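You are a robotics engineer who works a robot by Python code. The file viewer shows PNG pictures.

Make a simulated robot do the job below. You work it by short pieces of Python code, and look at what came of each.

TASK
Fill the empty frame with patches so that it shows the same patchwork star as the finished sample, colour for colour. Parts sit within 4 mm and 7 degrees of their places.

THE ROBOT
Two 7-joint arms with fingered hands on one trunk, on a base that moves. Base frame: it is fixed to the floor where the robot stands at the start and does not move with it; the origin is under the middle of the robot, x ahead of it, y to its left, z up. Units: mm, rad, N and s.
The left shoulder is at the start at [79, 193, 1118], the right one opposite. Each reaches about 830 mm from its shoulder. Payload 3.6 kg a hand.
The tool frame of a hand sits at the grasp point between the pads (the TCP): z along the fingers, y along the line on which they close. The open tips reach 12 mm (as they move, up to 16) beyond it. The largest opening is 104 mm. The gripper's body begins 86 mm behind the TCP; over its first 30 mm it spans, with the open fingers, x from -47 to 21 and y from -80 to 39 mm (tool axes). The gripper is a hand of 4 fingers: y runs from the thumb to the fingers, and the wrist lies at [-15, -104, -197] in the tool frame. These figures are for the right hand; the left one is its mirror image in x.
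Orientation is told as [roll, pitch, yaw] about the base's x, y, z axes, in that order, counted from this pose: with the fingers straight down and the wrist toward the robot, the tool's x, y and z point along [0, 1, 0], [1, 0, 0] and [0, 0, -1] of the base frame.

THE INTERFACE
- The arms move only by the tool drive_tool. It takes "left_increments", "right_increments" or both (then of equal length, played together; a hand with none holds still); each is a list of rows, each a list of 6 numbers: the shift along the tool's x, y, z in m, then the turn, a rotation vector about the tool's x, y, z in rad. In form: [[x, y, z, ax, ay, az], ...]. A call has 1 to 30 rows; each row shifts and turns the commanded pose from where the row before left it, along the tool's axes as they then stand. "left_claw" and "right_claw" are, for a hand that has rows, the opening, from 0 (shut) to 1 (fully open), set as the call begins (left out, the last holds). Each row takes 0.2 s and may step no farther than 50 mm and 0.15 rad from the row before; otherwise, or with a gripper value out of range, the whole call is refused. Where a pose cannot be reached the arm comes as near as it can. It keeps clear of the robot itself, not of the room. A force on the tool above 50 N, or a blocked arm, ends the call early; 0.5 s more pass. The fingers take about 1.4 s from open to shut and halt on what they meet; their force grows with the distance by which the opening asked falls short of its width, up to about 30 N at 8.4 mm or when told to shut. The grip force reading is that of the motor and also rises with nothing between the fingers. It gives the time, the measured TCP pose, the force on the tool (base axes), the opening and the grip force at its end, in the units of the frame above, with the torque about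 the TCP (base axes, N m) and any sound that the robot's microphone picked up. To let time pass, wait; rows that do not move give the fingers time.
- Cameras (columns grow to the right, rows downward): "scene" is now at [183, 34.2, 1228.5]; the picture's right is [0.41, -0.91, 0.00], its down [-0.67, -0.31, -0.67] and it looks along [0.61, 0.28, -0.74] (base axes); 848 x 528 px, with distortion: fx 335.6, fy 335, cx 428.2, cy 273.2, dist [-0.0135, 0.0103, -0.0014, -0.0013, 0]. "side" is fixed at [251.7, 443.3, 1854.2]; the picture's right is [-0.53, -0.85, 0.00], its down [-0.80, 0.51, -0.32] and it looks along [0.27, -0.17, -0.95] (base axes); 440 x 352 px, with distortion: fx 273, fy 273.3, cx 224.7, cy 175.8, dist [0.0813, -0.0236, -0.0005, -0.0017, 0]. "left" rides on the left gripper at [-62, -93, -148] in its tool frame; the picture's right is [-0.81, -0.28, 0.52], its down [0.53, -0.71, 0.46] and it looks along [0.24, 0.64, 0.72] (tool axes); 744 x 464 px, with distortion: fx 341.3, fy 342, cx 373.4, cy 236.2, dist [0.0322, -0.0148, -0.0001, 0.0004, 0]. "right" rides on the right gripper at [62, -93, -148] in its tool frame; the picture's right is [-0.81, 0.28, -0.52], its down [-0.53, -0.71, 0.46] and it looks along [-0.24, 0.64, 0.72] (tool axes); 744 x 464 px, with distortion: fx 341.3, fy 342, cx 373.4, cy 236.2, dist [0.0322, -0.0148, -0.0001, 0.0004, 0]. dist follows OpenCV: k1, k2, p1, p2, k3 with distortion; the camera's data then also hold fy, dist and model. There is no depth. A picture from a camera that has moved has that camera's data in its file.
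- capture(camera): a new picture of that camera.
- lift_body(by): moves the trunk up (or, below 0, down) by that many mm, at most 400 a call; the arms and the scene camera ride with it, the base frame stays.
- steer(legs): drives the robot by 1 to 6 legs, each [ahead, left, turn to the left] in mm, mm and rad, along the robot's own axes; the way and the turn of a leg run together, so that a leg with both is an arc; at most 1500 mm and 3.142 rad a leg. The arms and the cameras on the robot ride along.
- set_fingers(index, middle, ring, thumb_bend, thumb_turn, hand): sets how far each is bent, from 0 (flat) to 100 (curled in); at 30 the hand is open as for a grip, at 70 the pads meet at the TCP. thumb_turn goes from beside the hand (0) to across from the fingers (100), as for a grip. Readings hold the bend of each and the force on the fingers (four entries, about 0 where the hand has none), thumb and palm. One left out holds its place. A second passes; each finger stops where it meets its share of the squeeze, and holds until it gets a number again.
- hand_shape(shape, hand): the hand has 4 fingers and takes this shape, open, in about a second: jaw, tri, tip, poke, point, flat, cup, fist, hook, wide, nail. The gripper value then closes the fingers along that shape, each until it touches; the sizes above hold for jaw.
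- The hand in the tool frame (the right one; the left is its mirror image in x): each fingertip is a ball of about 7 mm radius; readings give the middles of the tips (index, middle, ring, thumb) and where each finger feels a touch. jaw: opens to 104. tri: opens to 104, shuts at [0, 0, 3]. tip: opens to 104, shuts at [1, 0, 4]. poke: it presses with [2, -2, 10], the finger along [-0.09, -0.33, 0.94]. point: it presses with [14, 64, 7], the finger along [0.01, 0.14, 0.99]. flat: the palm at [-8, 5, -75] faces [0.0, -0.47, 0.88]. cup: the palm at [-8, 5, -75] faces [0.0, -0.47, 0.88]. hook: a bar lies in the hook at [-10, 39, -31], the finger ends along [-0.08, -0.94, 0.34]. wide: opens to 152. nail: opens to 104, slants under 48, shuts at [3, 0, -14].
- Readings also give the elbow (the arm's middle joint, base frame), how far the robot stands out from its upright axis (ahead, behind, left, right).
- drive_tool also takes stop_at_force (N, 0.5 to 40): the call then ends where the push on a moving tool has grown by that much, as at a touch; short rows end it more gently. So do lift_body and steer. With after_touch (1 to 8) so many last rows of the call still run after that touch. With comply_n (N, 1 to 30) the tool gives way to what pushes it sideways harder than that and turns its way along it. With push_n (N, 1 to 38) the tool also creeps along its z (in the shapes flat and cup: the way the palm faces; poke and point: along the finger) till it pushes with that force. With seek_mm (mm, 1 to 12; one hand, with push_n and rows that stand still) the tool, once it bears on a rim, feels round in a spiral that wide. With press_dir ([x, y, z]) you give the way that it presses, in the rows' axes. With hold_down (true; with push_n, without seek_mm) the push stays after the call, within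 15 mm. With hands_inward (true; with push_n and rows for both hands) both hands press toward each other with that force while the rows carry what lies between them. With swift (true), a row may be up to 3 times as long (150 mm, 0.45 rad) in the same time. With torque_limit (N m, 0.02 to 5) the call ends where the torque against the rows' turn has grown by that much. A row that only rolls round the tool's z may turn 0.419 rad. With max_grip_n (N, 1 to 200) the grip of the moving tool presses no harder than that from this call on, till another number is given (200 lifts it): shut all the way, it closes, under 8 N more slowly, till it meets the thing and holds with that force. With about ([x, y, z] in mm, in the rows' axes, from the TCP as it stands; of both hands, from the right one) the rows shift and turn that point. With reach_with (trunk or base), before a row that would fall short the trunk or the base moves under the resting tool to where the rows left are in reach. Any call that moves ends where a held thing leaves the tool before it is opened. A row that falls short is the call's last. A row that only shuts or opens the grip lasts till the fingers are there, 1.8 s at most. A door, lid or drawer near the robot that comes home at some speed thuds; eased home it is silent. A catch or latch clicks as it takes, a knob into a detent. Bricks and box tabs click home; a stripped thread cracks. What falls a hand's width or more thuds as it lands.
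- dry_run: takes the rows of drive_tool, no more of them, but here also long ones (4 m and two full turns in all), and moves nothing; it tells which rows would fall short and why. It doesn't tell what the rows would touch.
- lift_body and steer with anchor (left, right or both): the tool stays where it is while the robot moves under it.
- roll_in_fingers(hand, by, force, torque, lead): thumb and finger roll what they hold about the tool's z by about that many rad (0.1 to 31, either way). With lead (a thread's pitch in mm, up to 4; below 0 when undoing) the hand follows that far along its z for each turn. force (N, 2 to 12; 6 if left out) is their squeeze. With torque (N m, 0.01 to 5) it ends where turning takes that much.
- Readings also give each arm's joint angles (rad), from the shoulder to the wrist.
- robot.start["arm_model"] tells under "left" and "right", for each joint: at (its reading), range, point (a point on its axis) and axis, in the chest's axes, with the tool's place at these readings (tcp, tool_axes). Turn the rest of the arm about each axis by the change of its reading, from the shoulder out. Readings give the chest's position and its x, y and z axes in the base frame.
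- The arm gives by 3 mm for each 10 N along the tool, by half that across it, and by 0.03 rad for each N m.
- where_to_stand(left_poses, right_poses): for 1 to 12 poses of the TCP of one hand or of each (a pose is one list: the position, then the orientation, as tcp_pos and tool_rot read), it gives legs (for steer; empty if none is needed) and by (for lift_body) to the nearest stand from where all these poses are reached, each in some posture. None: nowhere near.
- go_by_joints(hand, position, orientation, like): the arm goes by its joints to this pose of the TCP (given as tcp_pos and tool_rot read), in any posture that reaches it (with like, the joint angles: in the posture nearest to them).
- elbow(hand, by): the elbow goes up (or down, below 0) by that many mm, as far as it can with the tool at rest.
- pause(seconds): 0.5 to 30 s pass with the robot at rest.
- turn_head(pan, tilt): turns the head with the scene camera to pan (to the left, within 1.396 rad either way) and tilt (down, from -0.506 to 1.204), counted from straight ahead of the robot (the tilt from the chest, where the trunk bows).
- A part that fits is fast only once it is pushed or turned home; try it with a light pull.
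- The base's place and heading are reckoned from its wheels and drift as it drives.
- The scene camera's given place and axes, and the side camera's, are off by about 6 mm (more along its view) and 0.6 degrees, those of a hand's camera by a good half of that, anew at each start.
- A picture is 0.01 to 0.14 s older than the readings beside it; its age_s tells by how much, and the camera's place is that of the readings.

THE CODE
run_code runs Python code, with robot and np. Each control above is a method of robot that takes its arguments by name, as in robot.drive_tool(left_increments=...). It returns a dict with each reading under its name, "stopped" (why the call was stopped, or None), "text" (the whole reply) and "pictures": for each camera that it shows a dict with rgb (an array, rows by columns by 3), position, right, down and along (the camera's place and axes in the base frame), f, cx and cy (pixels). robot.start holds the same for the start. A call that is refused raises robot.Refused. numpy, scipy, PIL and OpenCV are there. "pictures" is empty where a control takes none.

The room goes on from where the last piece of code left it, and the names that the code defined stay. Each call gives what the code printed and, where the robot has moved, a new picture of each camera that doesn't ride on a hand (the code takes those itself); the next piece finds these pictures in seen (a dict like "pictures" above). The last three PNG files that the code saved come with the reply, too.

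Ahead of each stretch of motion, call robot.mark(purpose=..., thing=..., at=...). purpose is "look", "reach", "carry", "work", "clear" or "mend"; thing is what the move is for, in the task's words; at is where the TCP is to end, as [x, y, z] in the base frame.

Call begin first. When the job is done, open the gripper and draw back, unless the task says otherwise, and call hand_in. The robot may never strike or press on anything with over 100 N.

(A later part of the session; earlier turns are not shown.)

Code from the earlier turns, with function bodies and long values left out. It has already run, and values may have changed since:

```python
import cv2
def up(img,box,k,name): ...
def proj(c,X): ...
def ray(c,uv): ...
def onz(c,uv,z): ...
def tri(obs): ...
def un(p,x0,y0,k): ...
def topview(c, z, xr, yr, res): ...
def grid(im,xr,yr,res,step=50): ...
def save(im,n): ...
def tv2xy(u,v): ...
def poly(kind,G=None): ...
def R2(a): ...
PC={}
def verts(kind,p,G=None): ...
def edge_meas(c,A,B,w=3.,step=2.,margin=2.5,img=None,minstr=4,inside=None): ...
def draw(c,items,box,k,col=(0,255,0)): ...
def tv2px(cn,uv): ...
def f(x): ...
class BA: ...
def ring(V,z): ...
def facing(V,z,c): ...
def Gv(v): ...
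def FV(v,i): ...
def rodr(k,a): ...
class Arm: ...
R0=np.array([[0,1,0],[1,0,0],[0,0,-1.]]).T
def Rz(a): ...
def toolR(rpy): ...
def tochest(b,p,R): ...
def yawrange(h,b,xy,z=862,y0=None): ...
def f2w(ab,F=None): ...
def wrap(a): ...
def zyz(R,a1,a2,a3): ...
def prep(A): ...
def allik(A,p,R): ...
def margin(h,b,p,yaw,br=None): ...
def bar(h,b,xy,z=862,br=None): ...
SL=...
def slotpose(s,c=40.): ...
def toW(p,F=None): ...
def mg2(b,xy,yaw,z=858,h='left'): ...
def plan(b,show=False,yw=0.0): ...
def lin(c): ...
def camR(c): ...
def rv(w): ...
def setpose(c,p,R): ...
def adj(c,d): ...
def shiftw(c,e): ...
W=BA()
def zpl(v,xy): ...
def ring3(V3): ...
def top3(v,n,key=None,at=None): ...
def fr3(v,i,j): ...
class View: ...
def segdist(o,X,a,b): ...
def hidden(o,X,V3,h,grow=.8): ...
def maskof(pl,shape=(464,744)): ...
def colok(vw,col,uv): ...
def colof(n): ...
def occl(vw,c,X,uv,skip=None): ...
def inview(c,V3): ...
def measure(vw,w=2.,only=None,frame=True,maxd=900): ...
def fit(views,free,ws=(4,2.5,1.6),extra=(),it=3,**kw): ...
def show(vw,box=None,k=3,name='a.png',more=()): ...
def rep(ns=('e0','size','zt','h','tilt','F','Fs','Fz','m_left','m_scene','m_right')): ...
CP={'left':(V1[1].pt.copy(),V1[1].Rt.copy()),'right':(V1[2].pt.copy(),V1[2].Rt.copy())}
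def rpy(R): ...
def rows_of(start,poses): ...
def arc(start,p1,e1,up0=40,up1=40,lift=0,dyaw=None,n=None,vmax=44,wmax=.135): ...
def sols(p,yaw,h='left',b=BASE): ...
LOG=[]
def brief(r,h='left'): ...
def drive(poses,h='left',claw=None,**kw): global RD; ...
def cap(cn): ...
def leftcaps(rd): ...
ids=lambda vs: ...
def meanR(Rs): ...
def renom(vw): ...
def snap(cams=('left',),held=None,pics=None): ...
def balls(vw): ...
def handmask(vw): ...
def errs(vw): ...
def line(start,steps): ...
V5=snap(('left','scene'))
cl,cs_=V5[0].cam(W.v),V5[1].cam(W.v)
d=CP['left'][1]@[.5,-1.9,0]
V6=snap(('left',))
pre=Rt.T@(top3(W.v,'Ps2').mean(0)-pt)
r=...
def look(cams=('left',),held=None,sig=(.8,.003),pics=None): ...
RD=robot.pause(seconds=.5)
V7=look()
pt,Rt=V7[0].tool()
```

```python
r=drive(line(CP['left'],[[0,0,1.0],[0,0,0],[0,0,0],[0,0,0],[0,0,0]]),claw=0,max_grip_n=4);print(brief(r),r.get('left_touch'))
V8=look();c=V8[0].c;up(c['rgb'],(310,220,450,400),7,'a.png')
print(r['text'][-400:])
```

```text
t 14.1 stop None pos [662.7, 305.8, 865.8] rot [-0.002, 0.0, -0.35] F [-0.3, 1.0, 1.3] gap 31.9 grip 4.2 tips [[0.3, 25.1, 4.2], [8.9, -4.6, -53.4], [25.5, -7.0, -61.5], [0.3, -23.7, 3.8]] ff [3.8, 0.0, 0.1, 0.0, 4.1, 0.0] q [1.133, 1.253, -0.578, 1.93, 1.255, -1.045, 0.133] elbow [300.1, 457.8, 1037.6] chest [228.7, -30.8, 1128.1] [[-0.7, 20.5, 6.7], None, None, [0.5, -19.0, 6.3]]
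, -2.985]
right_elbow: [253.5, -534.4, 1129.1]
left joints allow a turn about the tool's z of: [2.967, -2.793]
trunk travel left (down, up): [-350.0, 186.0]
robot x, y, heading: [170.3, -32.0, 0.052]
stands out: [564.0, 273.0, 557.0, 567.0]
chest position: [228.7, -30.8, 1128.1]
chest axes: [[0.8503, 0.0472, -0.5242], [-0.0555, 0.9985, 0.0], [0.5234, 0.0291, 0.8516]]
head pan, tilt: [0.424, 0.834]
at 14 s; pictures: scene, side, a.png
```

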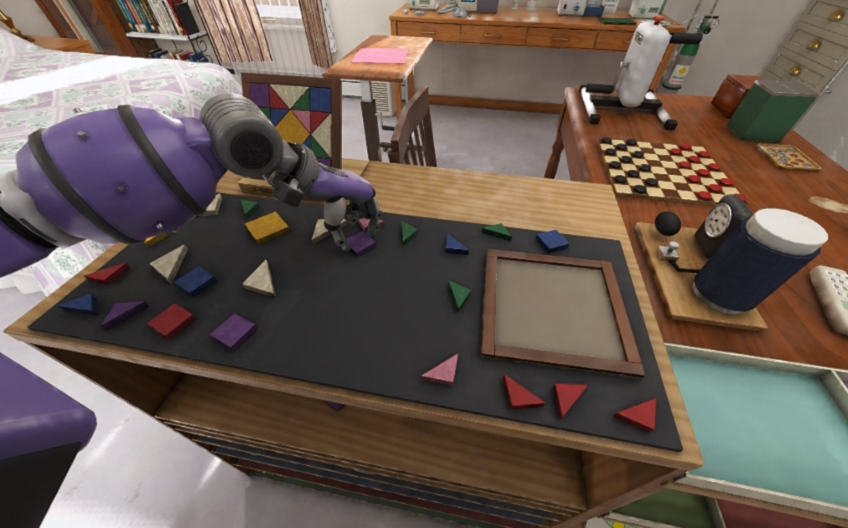

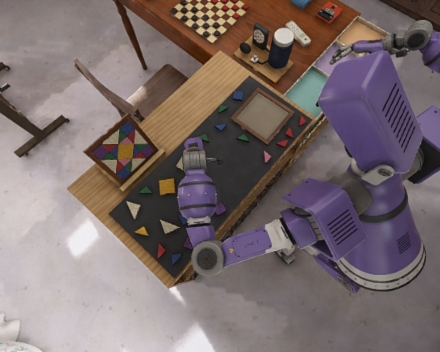

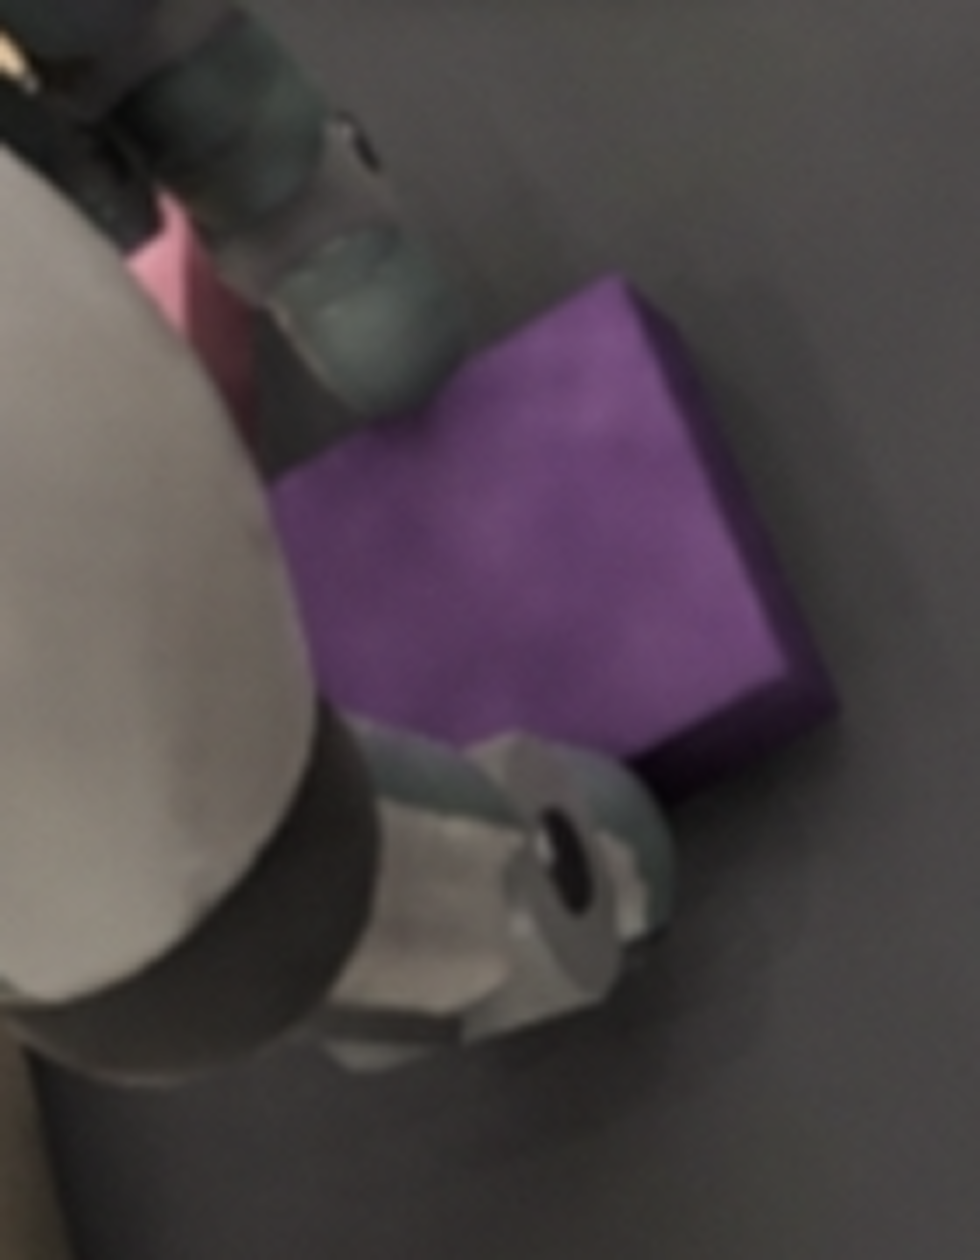

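```python
def held3(vw,v):
    n,key,deps,lv=vw.held;pt,Rt=lv.tool(v);G=Rt@R0.T;h=v[key]
    L=np.c_[poly(PC[n]['kind'],Gv(v))@R2(h[5]).T,np.zeros(len(poly(PC[n]['kind'])))]@rv([h[3],h[4],0]).T+h[:3]
    return pt+L@G.T
def hold(vs,n,key):
    for vw in vs: vw.held=(n,key,[vs[0].id] if vw is not vs[0] else [],vs[0]);vw.state[n]=(None,'hand')
def inG(vw,n):
    pt,Rt=vw.tool();G=Rt@R0.T;T=top3(W.v,n,*vw.state[n]);return np.r_[G.T@(T.mean(0)-pt),0,0,wrap(W.v[vw.state[n][0]][2]-rpy(Rt)[2])]
g0=inG(V7[0],'Ps2');g0[2]-=1;print(g0)
W.par('H0',g0,[2,2,.7,.03,.03,.1]);hold(V8,'Ps2','H0')
print(fit(V8,ids(V8)+['H0'],ws=(4,2.5,1.6)));print(W.v['H0'],W.sd['H0']);errs(V8[0])
PC['Ps2']['at']='hand'
def target(s):
    p=slotpose(s);k=SL[s][1]
    if k=='s': p[:2]+=np.sign(p[:2])*.4
    elif k=='T': p[:2]+=np.sign(np.round(p[:2]))*.3
    elif s[0]=='i': p[:2]+=np.sign(p[:2])*.7
    elif k=='t': p[:2]+=np.sign(p[:2])*np.where(abs(p[:2])>40,.8,.5)
    return p
def tcp_for(hp,pw,ztop,yaw_near,kind):
    "tool pose (straight down) that puts the held patch at the world pose pw"
    per=2*np.pi if kind in 'tT' else np.pi/2
    yaw=pw[2]-hp[5];yaw=yaw_near+(yaw-yaw_near+per/2)%per-per/2
    return np.r_[pw[:2],ztop]-Rz(yaw)@hp[:3],yaw
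Fp=W.v['F'].copy();tp=target('sNR');tp[:2]+=[1.5,1.5]
pos,yaw=tcp_for(W.v['H0'],toW(tp),875,-1.24,'s');print(pos,yaw)
robot.mark(purpose='carry',thing='purple square patch',at=[float(pos[0]),float(pos[1]),871])
pl=arc(CP['left'],pos,[0,0,yaw],50,30,lift=12);print(len(pl))
r=drive(pl+[pl[-1]]*3);print(brief(r),r.get('left_touch'))
V9=look(('left','right','scene'));W.par('H1',W.v['H0'],[1.5,1.5,1,.05,.05,.05]);hold(V9,'Ps2','H1')
print(fit(V9,ids(V9),ws=(6,4)));print(fit(V9,ids(V9)+['H1'],ws=(4,2.5,1.6)));print(W.v['H1'],W.sd['H1']);errs(V9[0])
show(V9[0],(250,0,744,464),3,'a.png');show(V9[1],(0,50,330,340),4,'b.png')
```

```text
[ 2.16 -1.18 -8.82  0.    0.    1.57]
(309, 0.075)
[ 2.91 -1.58 -8.86  0.01  0.01  1.57] [0.41 0.2  0.67 0.02 0.01 0.01]
true-cmd [ 0.49  0.3  -0.96] [-2.22 -2.14  3.17] | true-read [ 0.84 -0.88  0.84] [-0.22 -2.14 -1.53] | true-cam [-0.49  0.24 -0.12] [ 0.45  1.61 -0.41]
[650.75 -84.2  883.86] -1.2490050674538404
12
t 15.1 stop stopped in row 3 (left hand): the held thing left the tool; the commanded pose is now the measured one pos [662.5, 298.8, 884.7] rot [-0.006, 0.0, -0.373] F [-0.2, 0.6, -0.8] gap 15.4 grip 0.0 tips [[-0.2, 17.6, 4.0], [9.4, -4.5, -48.0], [25.1, -7.3, -56.1], [0.2, -13.8, 2.6]] ff [0.0, 0.0, 0.0, 0.0, 0.0, 0.0] q [1.169, 1.239, -0.559, 1.944, 1.278, -1.103, 0.122] elbow [304.5, 460.0, 1037.5] chest [229.4, -28.3, 1127.7] None
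(1063, 0.093)
(1039, 0.087)
[ 2.66 -1.56 -8.91  0.    0.01  1.57] [0.76 0.36 0.95 0.05 0.04 0.02]
true-cmd [  8.56 254.7    0.06] [ -5.75  -4.02 595.56] | true-read [  -3.2  -128.3    -0.79] [   0.25   -4.02 -280.44] | true-cam [  -5.56 -127.55   -0.3 ] [   0.22    0.35 -280.95]
at 16 s; pictures: scene, side, a.png, b.png
```

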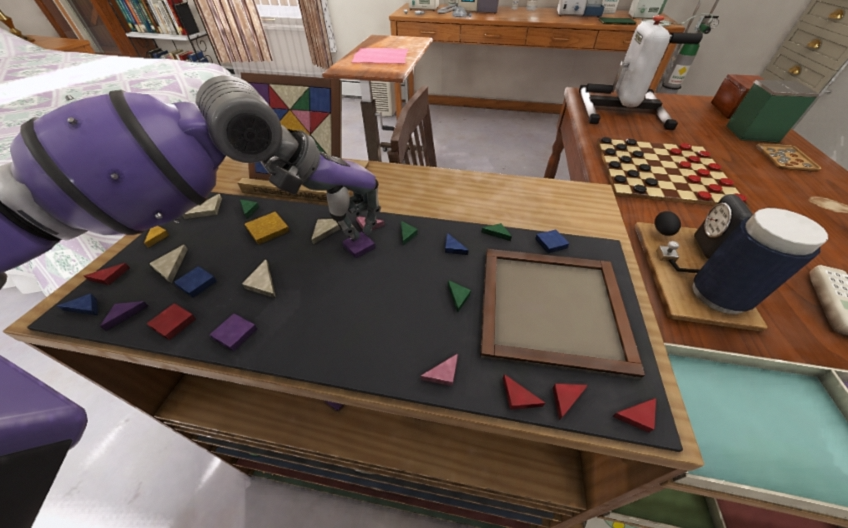

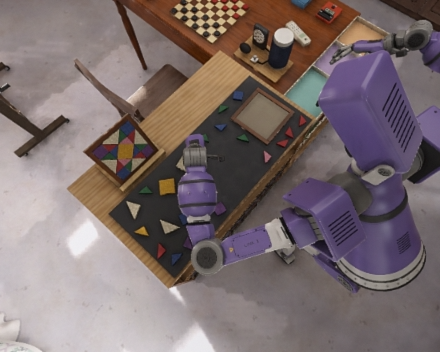

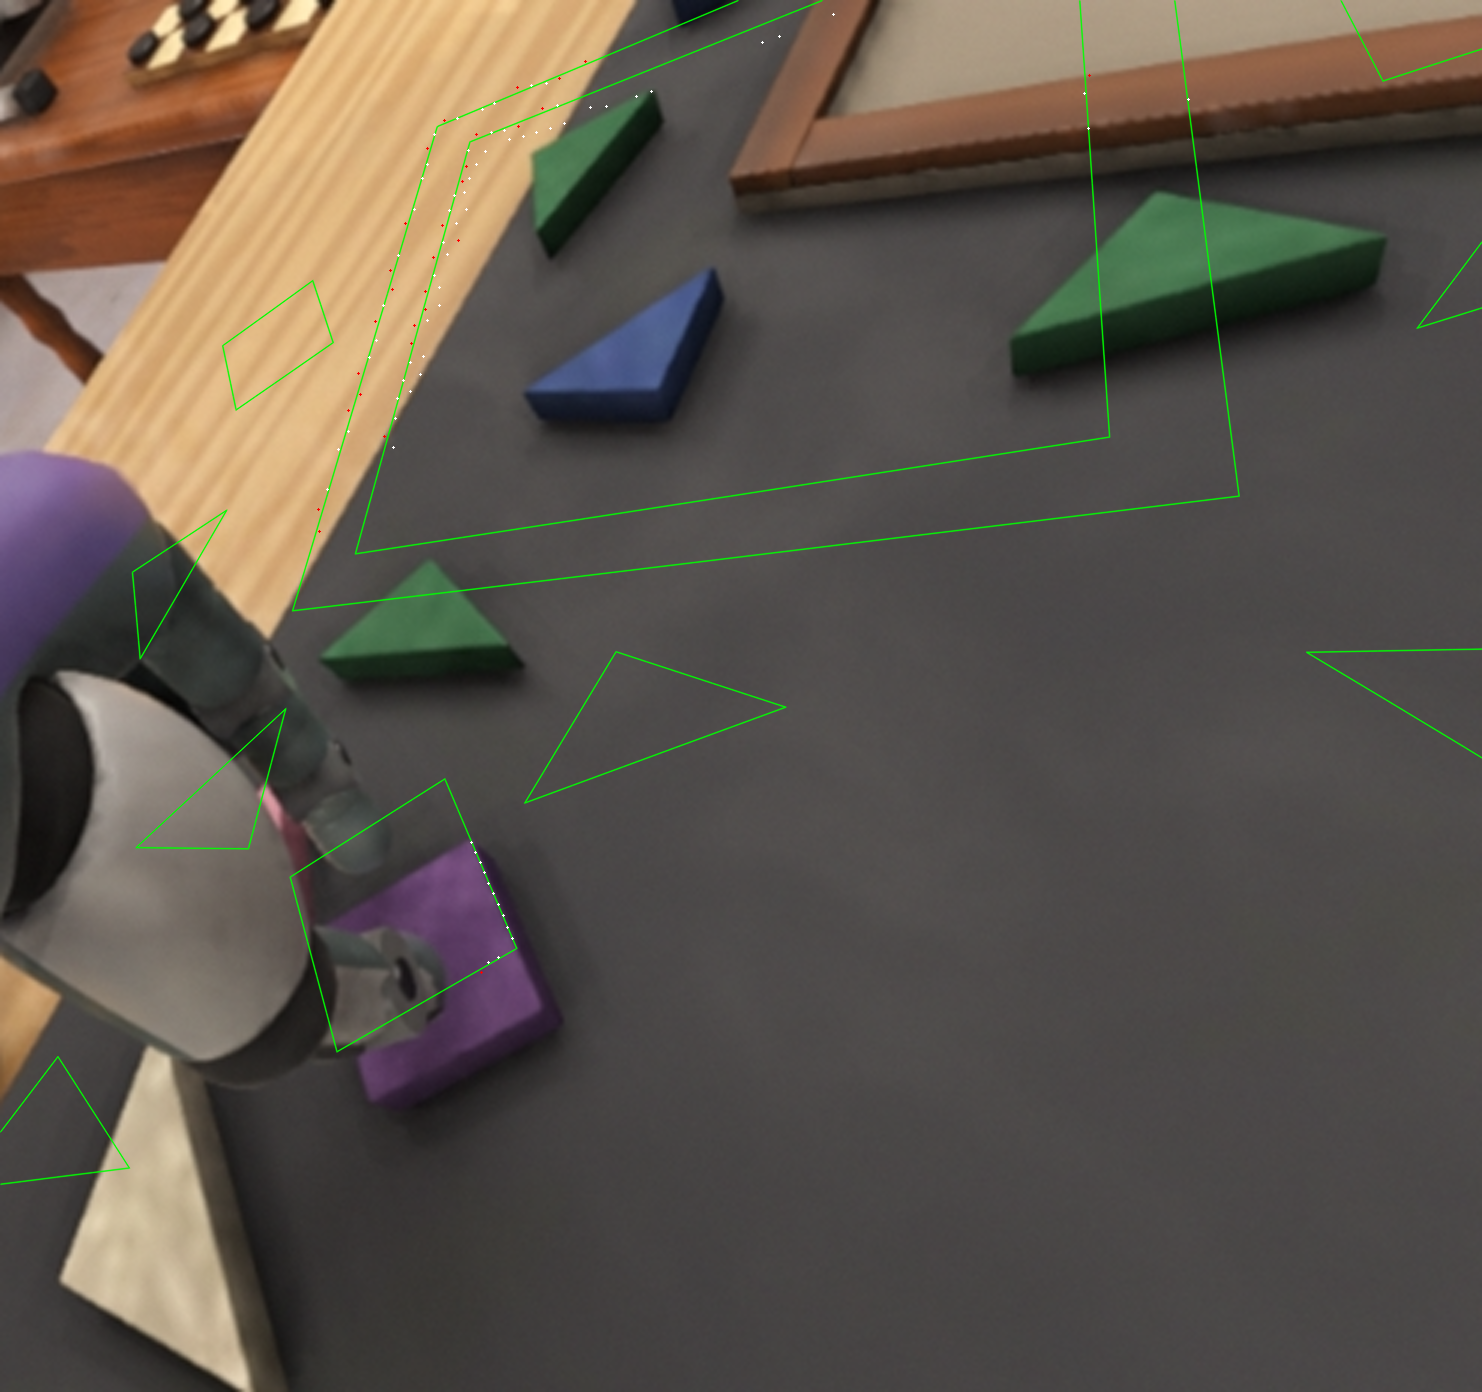

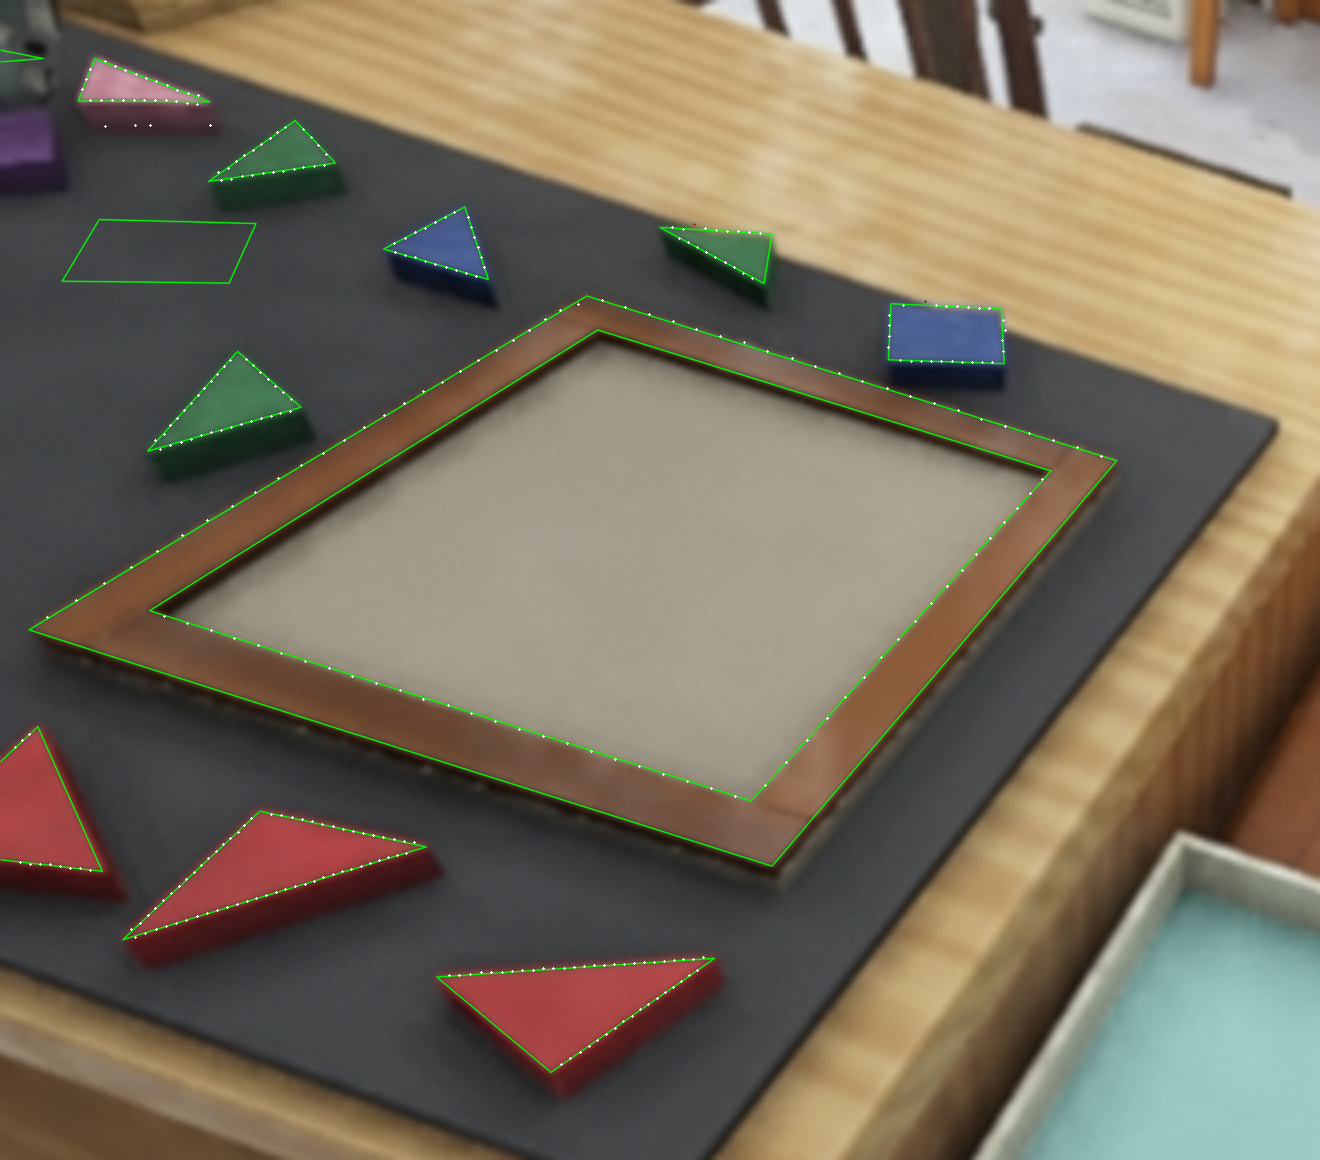

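```python
def drive(poses,h='left',claw=None,**kw):
    global RD
    a={h+'_increments':rows_of(CP[h],poses)}
    if claw is not None: a[h+'_claw']=float(claw)
    RD=robot.drive_tool(**a,**kw);CP[h]=poses[-1];LOG.append((h,poses[-1],RD))
    if RD['stopped']: CP[h]=(np.array(RD[h+'_tcp_pos']),toolR(RD[h+'_tool_rot']));print('STOPPED',RD['stopped'])
    return RD
CP['left']=(np.array(RD['left_tcp_pos']),toolR(RD['left_tool_rot']))
PC['Ps2']['at']='mat';W.par('Ps2b',W.v['Ps2'],[10,10,.3]);PC['Ps2']['key']='Ps2b'
V10=look(('left','scene'))
oth=[n for n in PC if n!='Ps2']
print(fit(V10,ids(V10),ws=(6,4,2),only=oth));print(fit(V10,ids(V10)+['Ps2b'],ws=(8,5,3,1.6)));print(W.v['Ps2b'],W.v['Ps2'],W.sd['Ps2b']);errs(V10[0])
print(inG(V10[0],'Ps2'))
show(V10[0],(250,0,744,464),2,'a.png')
```

```text
(853, 0.07)
(908, 0.075)
[663.75 302.3    1.2 ] [665.33 303.02   1.22] [0.07 0.08 0.  ]
true-cmd [ 1.67 -1.   -0.63] [ 3.17 -2.69 -0.  ] | true-read [ 1.67 -1.   -0.63] [ 3.17 -2.69 -0.  ] | true-cam [-0.66 -0.59 -0.06] [ 2.34  1.28 -1.51]
[ -2.09   4.11 -26.99   0.     0.     1.57]
at 16 s; pictures: a.png
```

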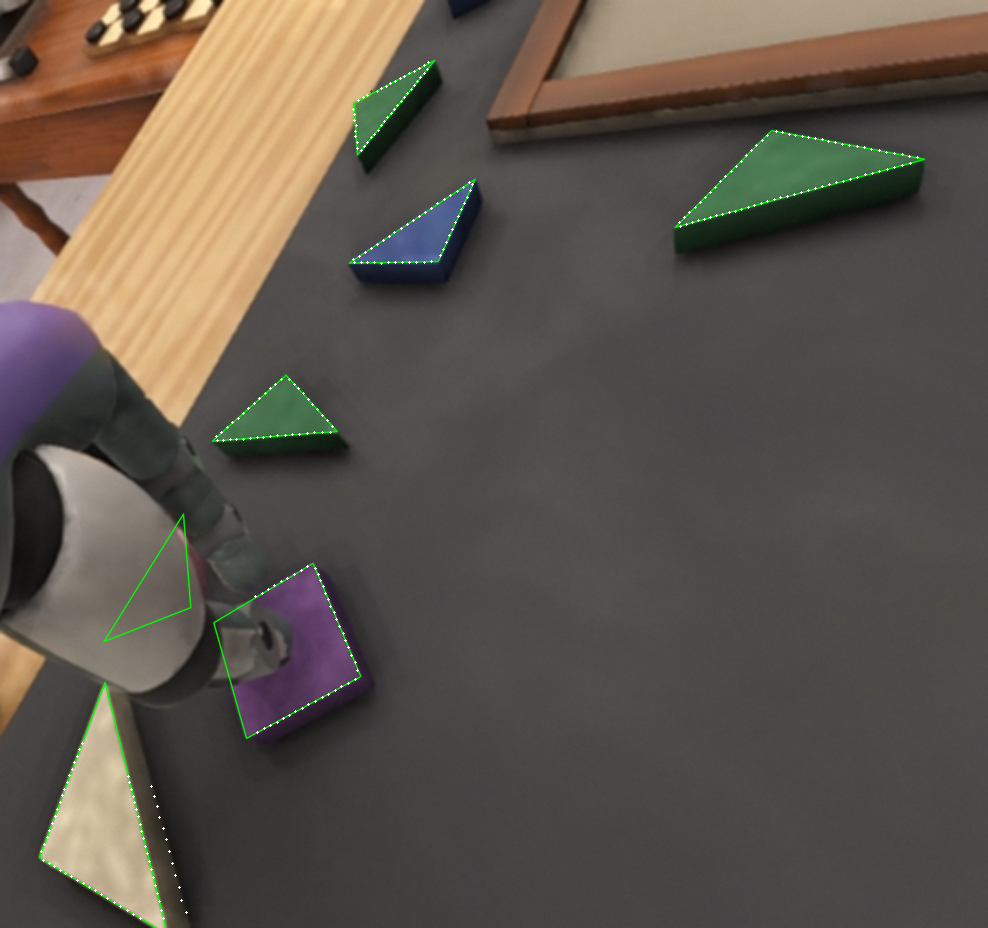

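```python
def moveG(vw,g,gdes,dyaw=0):
    "commanded pose that brings a point now at g (hand axes, level) to gdes, with the hand turned by dyaw and set upright"
    pt,Rt=vw.tool();G=Rt@R0.T;X=pt+G@g[:3];yaw=rpy(Rt)[2]+dyaw
    p_new=X-Rz(yaw)@np.asarray(gdes,float)[:3]
    return vw.cp[0]+p_new-pt,toolR([0,0,rpy(vw.cp[1])[2]+dyaw])
def blend(a,b,fx,fz=None):
    fz=fx if fz is None else fz;w=cv2.Rodrigues(b[1]@a[1].T)[0].ravel()
    return [(a[0]+(b[0]-a[0])*[x,x,z],rv(w*x)@a[1]) for x,z in zip(fx,fz)]
g=inG(V10[0],'Ps2');tg=moveG(V10[0],g,[2.3,-.6,-4.9])
robot.mark(purpose='mend',thing='purple square patch',at=[float(x) for x in tg[0]])
r=drive(blend(CP['left'],tg,[.3,.6,.9,1,1,1,1,1,1,1,1],[.03,.1,.2,.35,.55,.75,.9,1,1,1,1]),claw=.48);print(brief(r))
V11=look();print(fit(V11,ids(V11),ws=(4,2.5,1.6)));g=inG(V11[0],'Ps2');print(g);errs(V11[0])
if abs(g[2]+4.9)<.9:
    r=drive([CP['left']],claw=0,max_grip_n=3);print(brief(r),r.get('left_touch'))
    V12=look();W.par('H2',g,[2,2,.4,.01,.01,.1]);hold(V12,'Ps2','H2');print(fit(V12,ids(V12)+['H2'],ws=(4,2.5,1.6)));print(W.v['H2'],W.sd['H2'])
    show(V12[0],(310,220,450,400),7,'a.png')
```

```text
t 17.9 stop None pos [660.6, 305.3, 860.9] rot [-0.004, 0.0, -0.371] F [0.9, -0.9, -0.3] gap 46.9 grip 0.1 tips [[-0.1, 31.7, 3.5], [10.4, -4.2, -46.9], [25.1, -7.3, -56.1], [0.0, -32.8, 3.2]] ff [0.0, 0.0, 0.0, 0.0, 0.0, 0.0] q [1.108, 1.255, -0.565, 1.93, 1.267, -1.031, 0.101] elbow [300.2, 460.9, 1035.3] chest [229.3, -29.9, 1128.2]
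(319, 0.091)
[ 3.29 -1.42 -5.05  0.    0.    1.57]
true-cmd [ 1.03  0.15 -0.49] [-2.86 -3.1   0.71] | true-read [ 0.6  -0.46  1.21] [ 1.14 -3.1  -1.29] | true-cam [-1.63  0.79  0.09] [0.54 0.63 1.02]
t 18.9 stop None pos [660.6, 305.4, 861.0] rot [-0.004, 0.002, -0.371] F [-0.1, -0.1, -0.7] gap 35.0 grip 3.5 tips [[0.2, 24.9, 4.3], [8.0, -3.9, -51.4], [25.3, -7.2, -58.1], [0.4, -26.6, 3.2]] ff [2.7, 0.0, 0.0, 0.1, 2.6, 0.1] q [1.108, 1.257, -0.565, 1.93, 1.267, -1.031, 0.101] elbow [300.2, 460.9, 1035.3] chest [229.3, -29.9, 1128.2] [[0.7, 20.4, 3.5], None, None, [-0.4, -19.0, 3.5]]
(310, 0.09)
[ 2.55 -1.06 -5.1   0.   -0.    1.57] [0.24 0.13 0.37 0.01 0.01 0.  ]
at 19 s; pictures: scene, side, a.png
```

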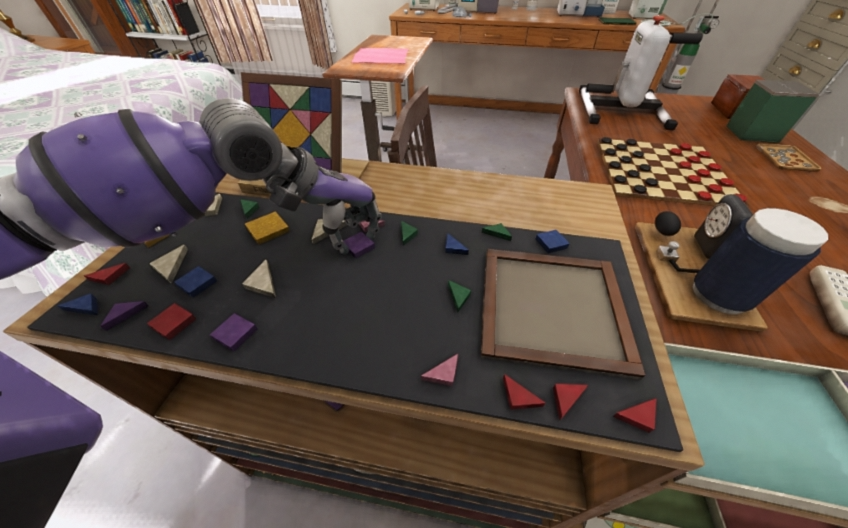

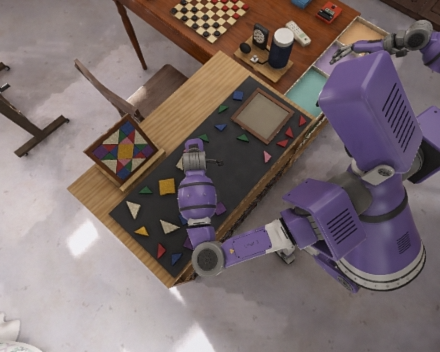

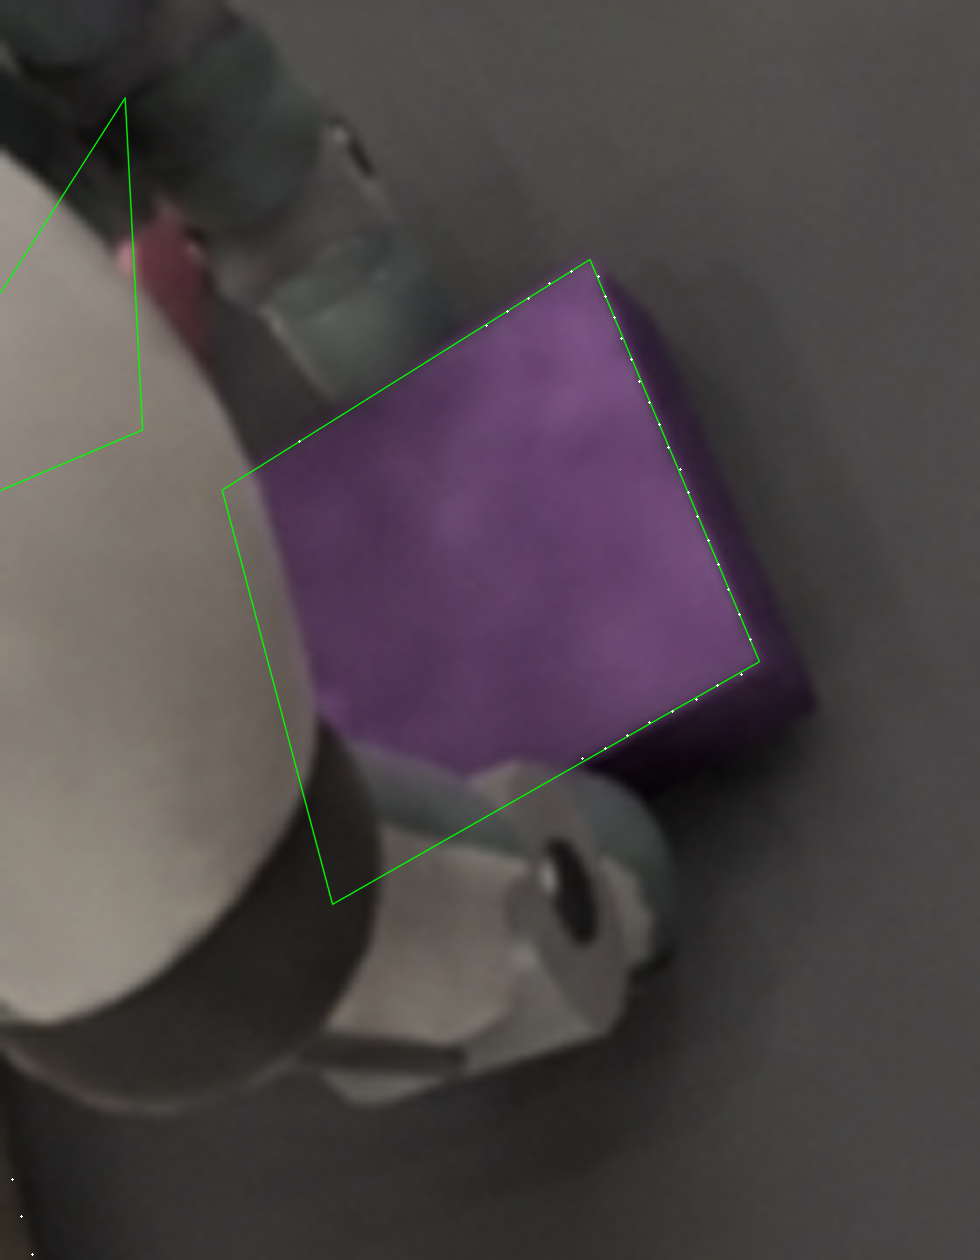

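```python
PC['Ps2']['at']='hand'
robot.mark(purpose='carry',thing='purple square patch',at=[651,-84,868])
r=drive(line(CP['left'],[[0,0,3],[0,0,5],[0,0,6],[0,0,0],[0,0,0]]));print(brief(r),r.get('left_touch'))
NH=[3]
def lookheld(n,cams=('left',),prev=None,sig=(1.,1.,.7,.06,.06,.05),ws=(4,2.5,1.6),free=()):
    vs=look(cams);key='H%d'%NH[0];W.par(key,W.v['H%d'%(NH[0]-1)] if prev is None else prev,sig);NH[0]+=1;hold(vs,n,key)
    fit(vs,ids(vs),ws=(7,4),only=[m for m in PC if m!=n],it=2)
    q=fit(vs,ids(vs)+[key]+list(free),ws=ws);print('held',key,W.v[key]*[1,1,1,57.3,57.3,57.3],'+-',W.sd[key]*[1,1,1,57.3,57.3,57.3],q)
    return vs,key
if not r['stopped']:
    vs,k=lookheld('Ps2',('left','scene'));errs(vs[0])
    RD=robot.pause(seconds=1.5);print(brief(RD),RD.get('left_touch'))
    vs,k=lookheld('Ps2',('left','scene'));errs(vs[0])
    show(vs[0],(310,220,450,400),7,'a.png')
```

```text
t 20.1 stop None pos [661.1, 304.3, 877.5] rot [-0.004, 0.002, -0.371] F [-0.5, 0.6, 0.4] gap 35.3 grip 3.1 tips [[0.2, 24.9, 4.3], [8.2, -3.1, -53.3], [25.3, -5.9, -61.2], [0.4, -26.6, 3.2]] ff [2.7, 0.0, 0.0, 0.0, 2.5, 0.0] q [1.138, 1.257, -0.552, 1.939, 1.285, -1.072, 0.108] elbow [299.6, 459.9, 1036.8] chest [229.3, -29.9, 1128.2] [[-0.2, 19.6, 4.5], None, None, [0.1, -19.3, 3.2]]
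held H3 [ 2.56 -0.95 -4.92  0.53 -0.31 90.49] +- [0.21 0.13 0.31 0.58 0.39 0.28] (885, 0.071)
true-cmd [ 1.45 -0.88  0.66] [-2.6  -2.67  0.45] | true-read [ 0.52 -0.49 -0.24] [ 1.4  -4.67 -1.55] | true-cam [ 1.11 -0.21  0.76] [2.04 0.67 0.58]
t 21.6 stop None pos [661.1, 304.2, 877.3] rot [-0.004, 0.002, -0.371] F [-0.2, 0.5, -0.2] gap 35.3 grip 2.3 tips [[0.2, 24.9, 4.3], [8.2, -3.1, -53.3], [25.3, -5.9, -61.2], [0.4, -26.6, 3.2]] ff [2.6, 0.0, 0.0, 0.0, 2.7, 0.0] q [1.138, 1.257, -0.553, 1.939, 1.285, -1.072, 0.108] elbow [299.6, 459.9, 1036.8] chest [229.3, -29.9, 1128.2] [[0.3, 20.4, 3.9], None, None, [0.6, -19.3, 3.0]]
held H4 [ 2.5  -0.98 -4.77  0.61 -0.28 90.48] +- [0.21 0.13 0.31 0.58 0.39 0.28] (886, 0.069)
true-cmd [ 1.43 -1.03  0.45] [-2.75 -2.79  0.55] | true-read [ 0.49 -0.54 -0.25] [ 1.25 -4.79 -1.45] | true-cam [ 1.   -0.3   0.77] [2.25 0.54 0.76]
at 22 s; pictures: scene, side, a.png
```

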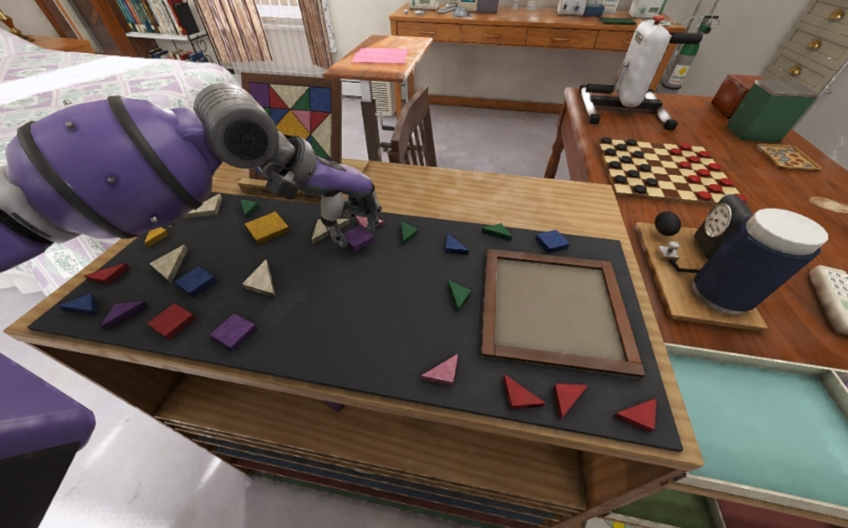

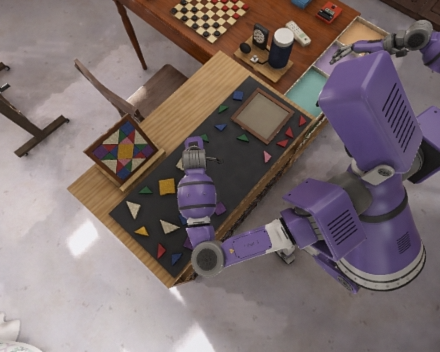

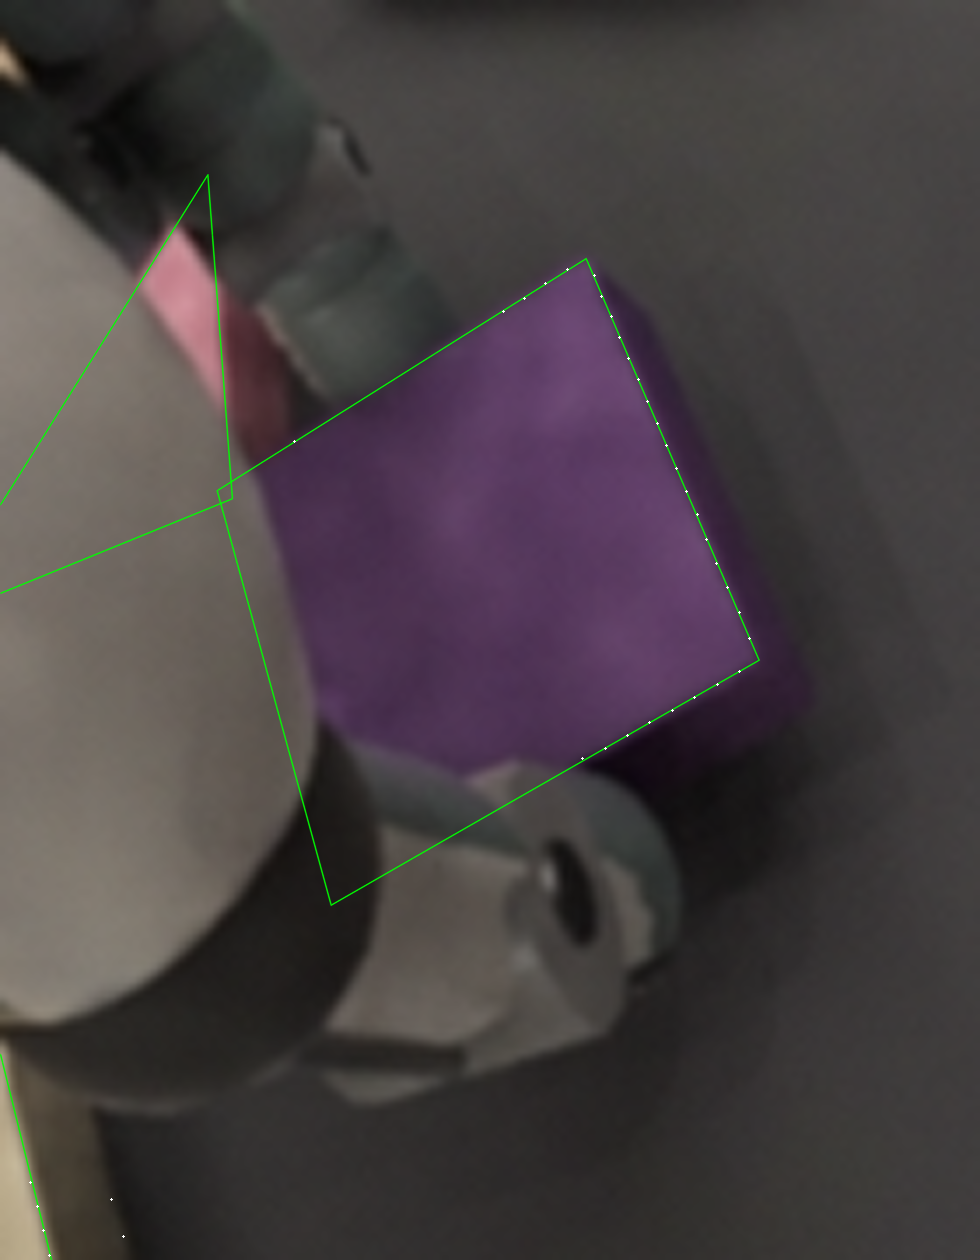

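```python
pos,yaw=tcp_for(W.v[k],toW(tp),876,-1.24,'s');print(pos,yaw)
pl=arc(CP['left'],pos,[0,0,yaw],25,20);print(len(pl))
r=drive(pl+[pl[-1]]*3);print(brief(r),r.get('left_touch'))
if not r['stopped']:
    vs,k=lookheld('Ps2',('left','right','scene'));errs(vs[0])
    show(vs[0],(250,0,744,464),3,'a.png');show(vs[1],(0,50,330,340),4,'b.png')
```

```text
[650.32 -84.77 880.77] -1.2537078836332027
11
t 24.7 stop None pos [650.3, -82.9, 878.3] rot [0.004, -0.002, -1.249] F [-1.0, -0.3, -0.2] gap 35.5 grip 2.8 tips [[0.2, 24.9, 4.3], [8.2, -3.1, -53.3], [25.3, -5.9, -61.2], [0.4, -26.6, 3.2]] ff [2.6, 0.0, 0.1, 0.0, 2.6, 0.1] q [1.55, 0.314, -0.988, 1.778, 1.136, -1.363, -0.11] elbow [496.7, 247.8, 967.8] chest [229.3, -29.9, 1128.3] [[-0.3, 20.4, 4.2], None, None, [0.2, -18.6, 3.0]]
held H5 [ 3.4  -0.53 -5.27  1.43  1.17 89.36] +- [0.1  0.08 0.14 0.35 0.31 0.26] (994, 0.128)
true-cmd [ 1.37  2.69 -1.61] [ 0.01 -0.27  4.21] | true-read [1.38 0.82 0.86] [-3.99  1.73 -0.5 ] | true-cam [0.8  2.31 1.05] [-2.34  2.83  1.2 ]
at 25 s; pictures: scene, side, a.png, b.png
```

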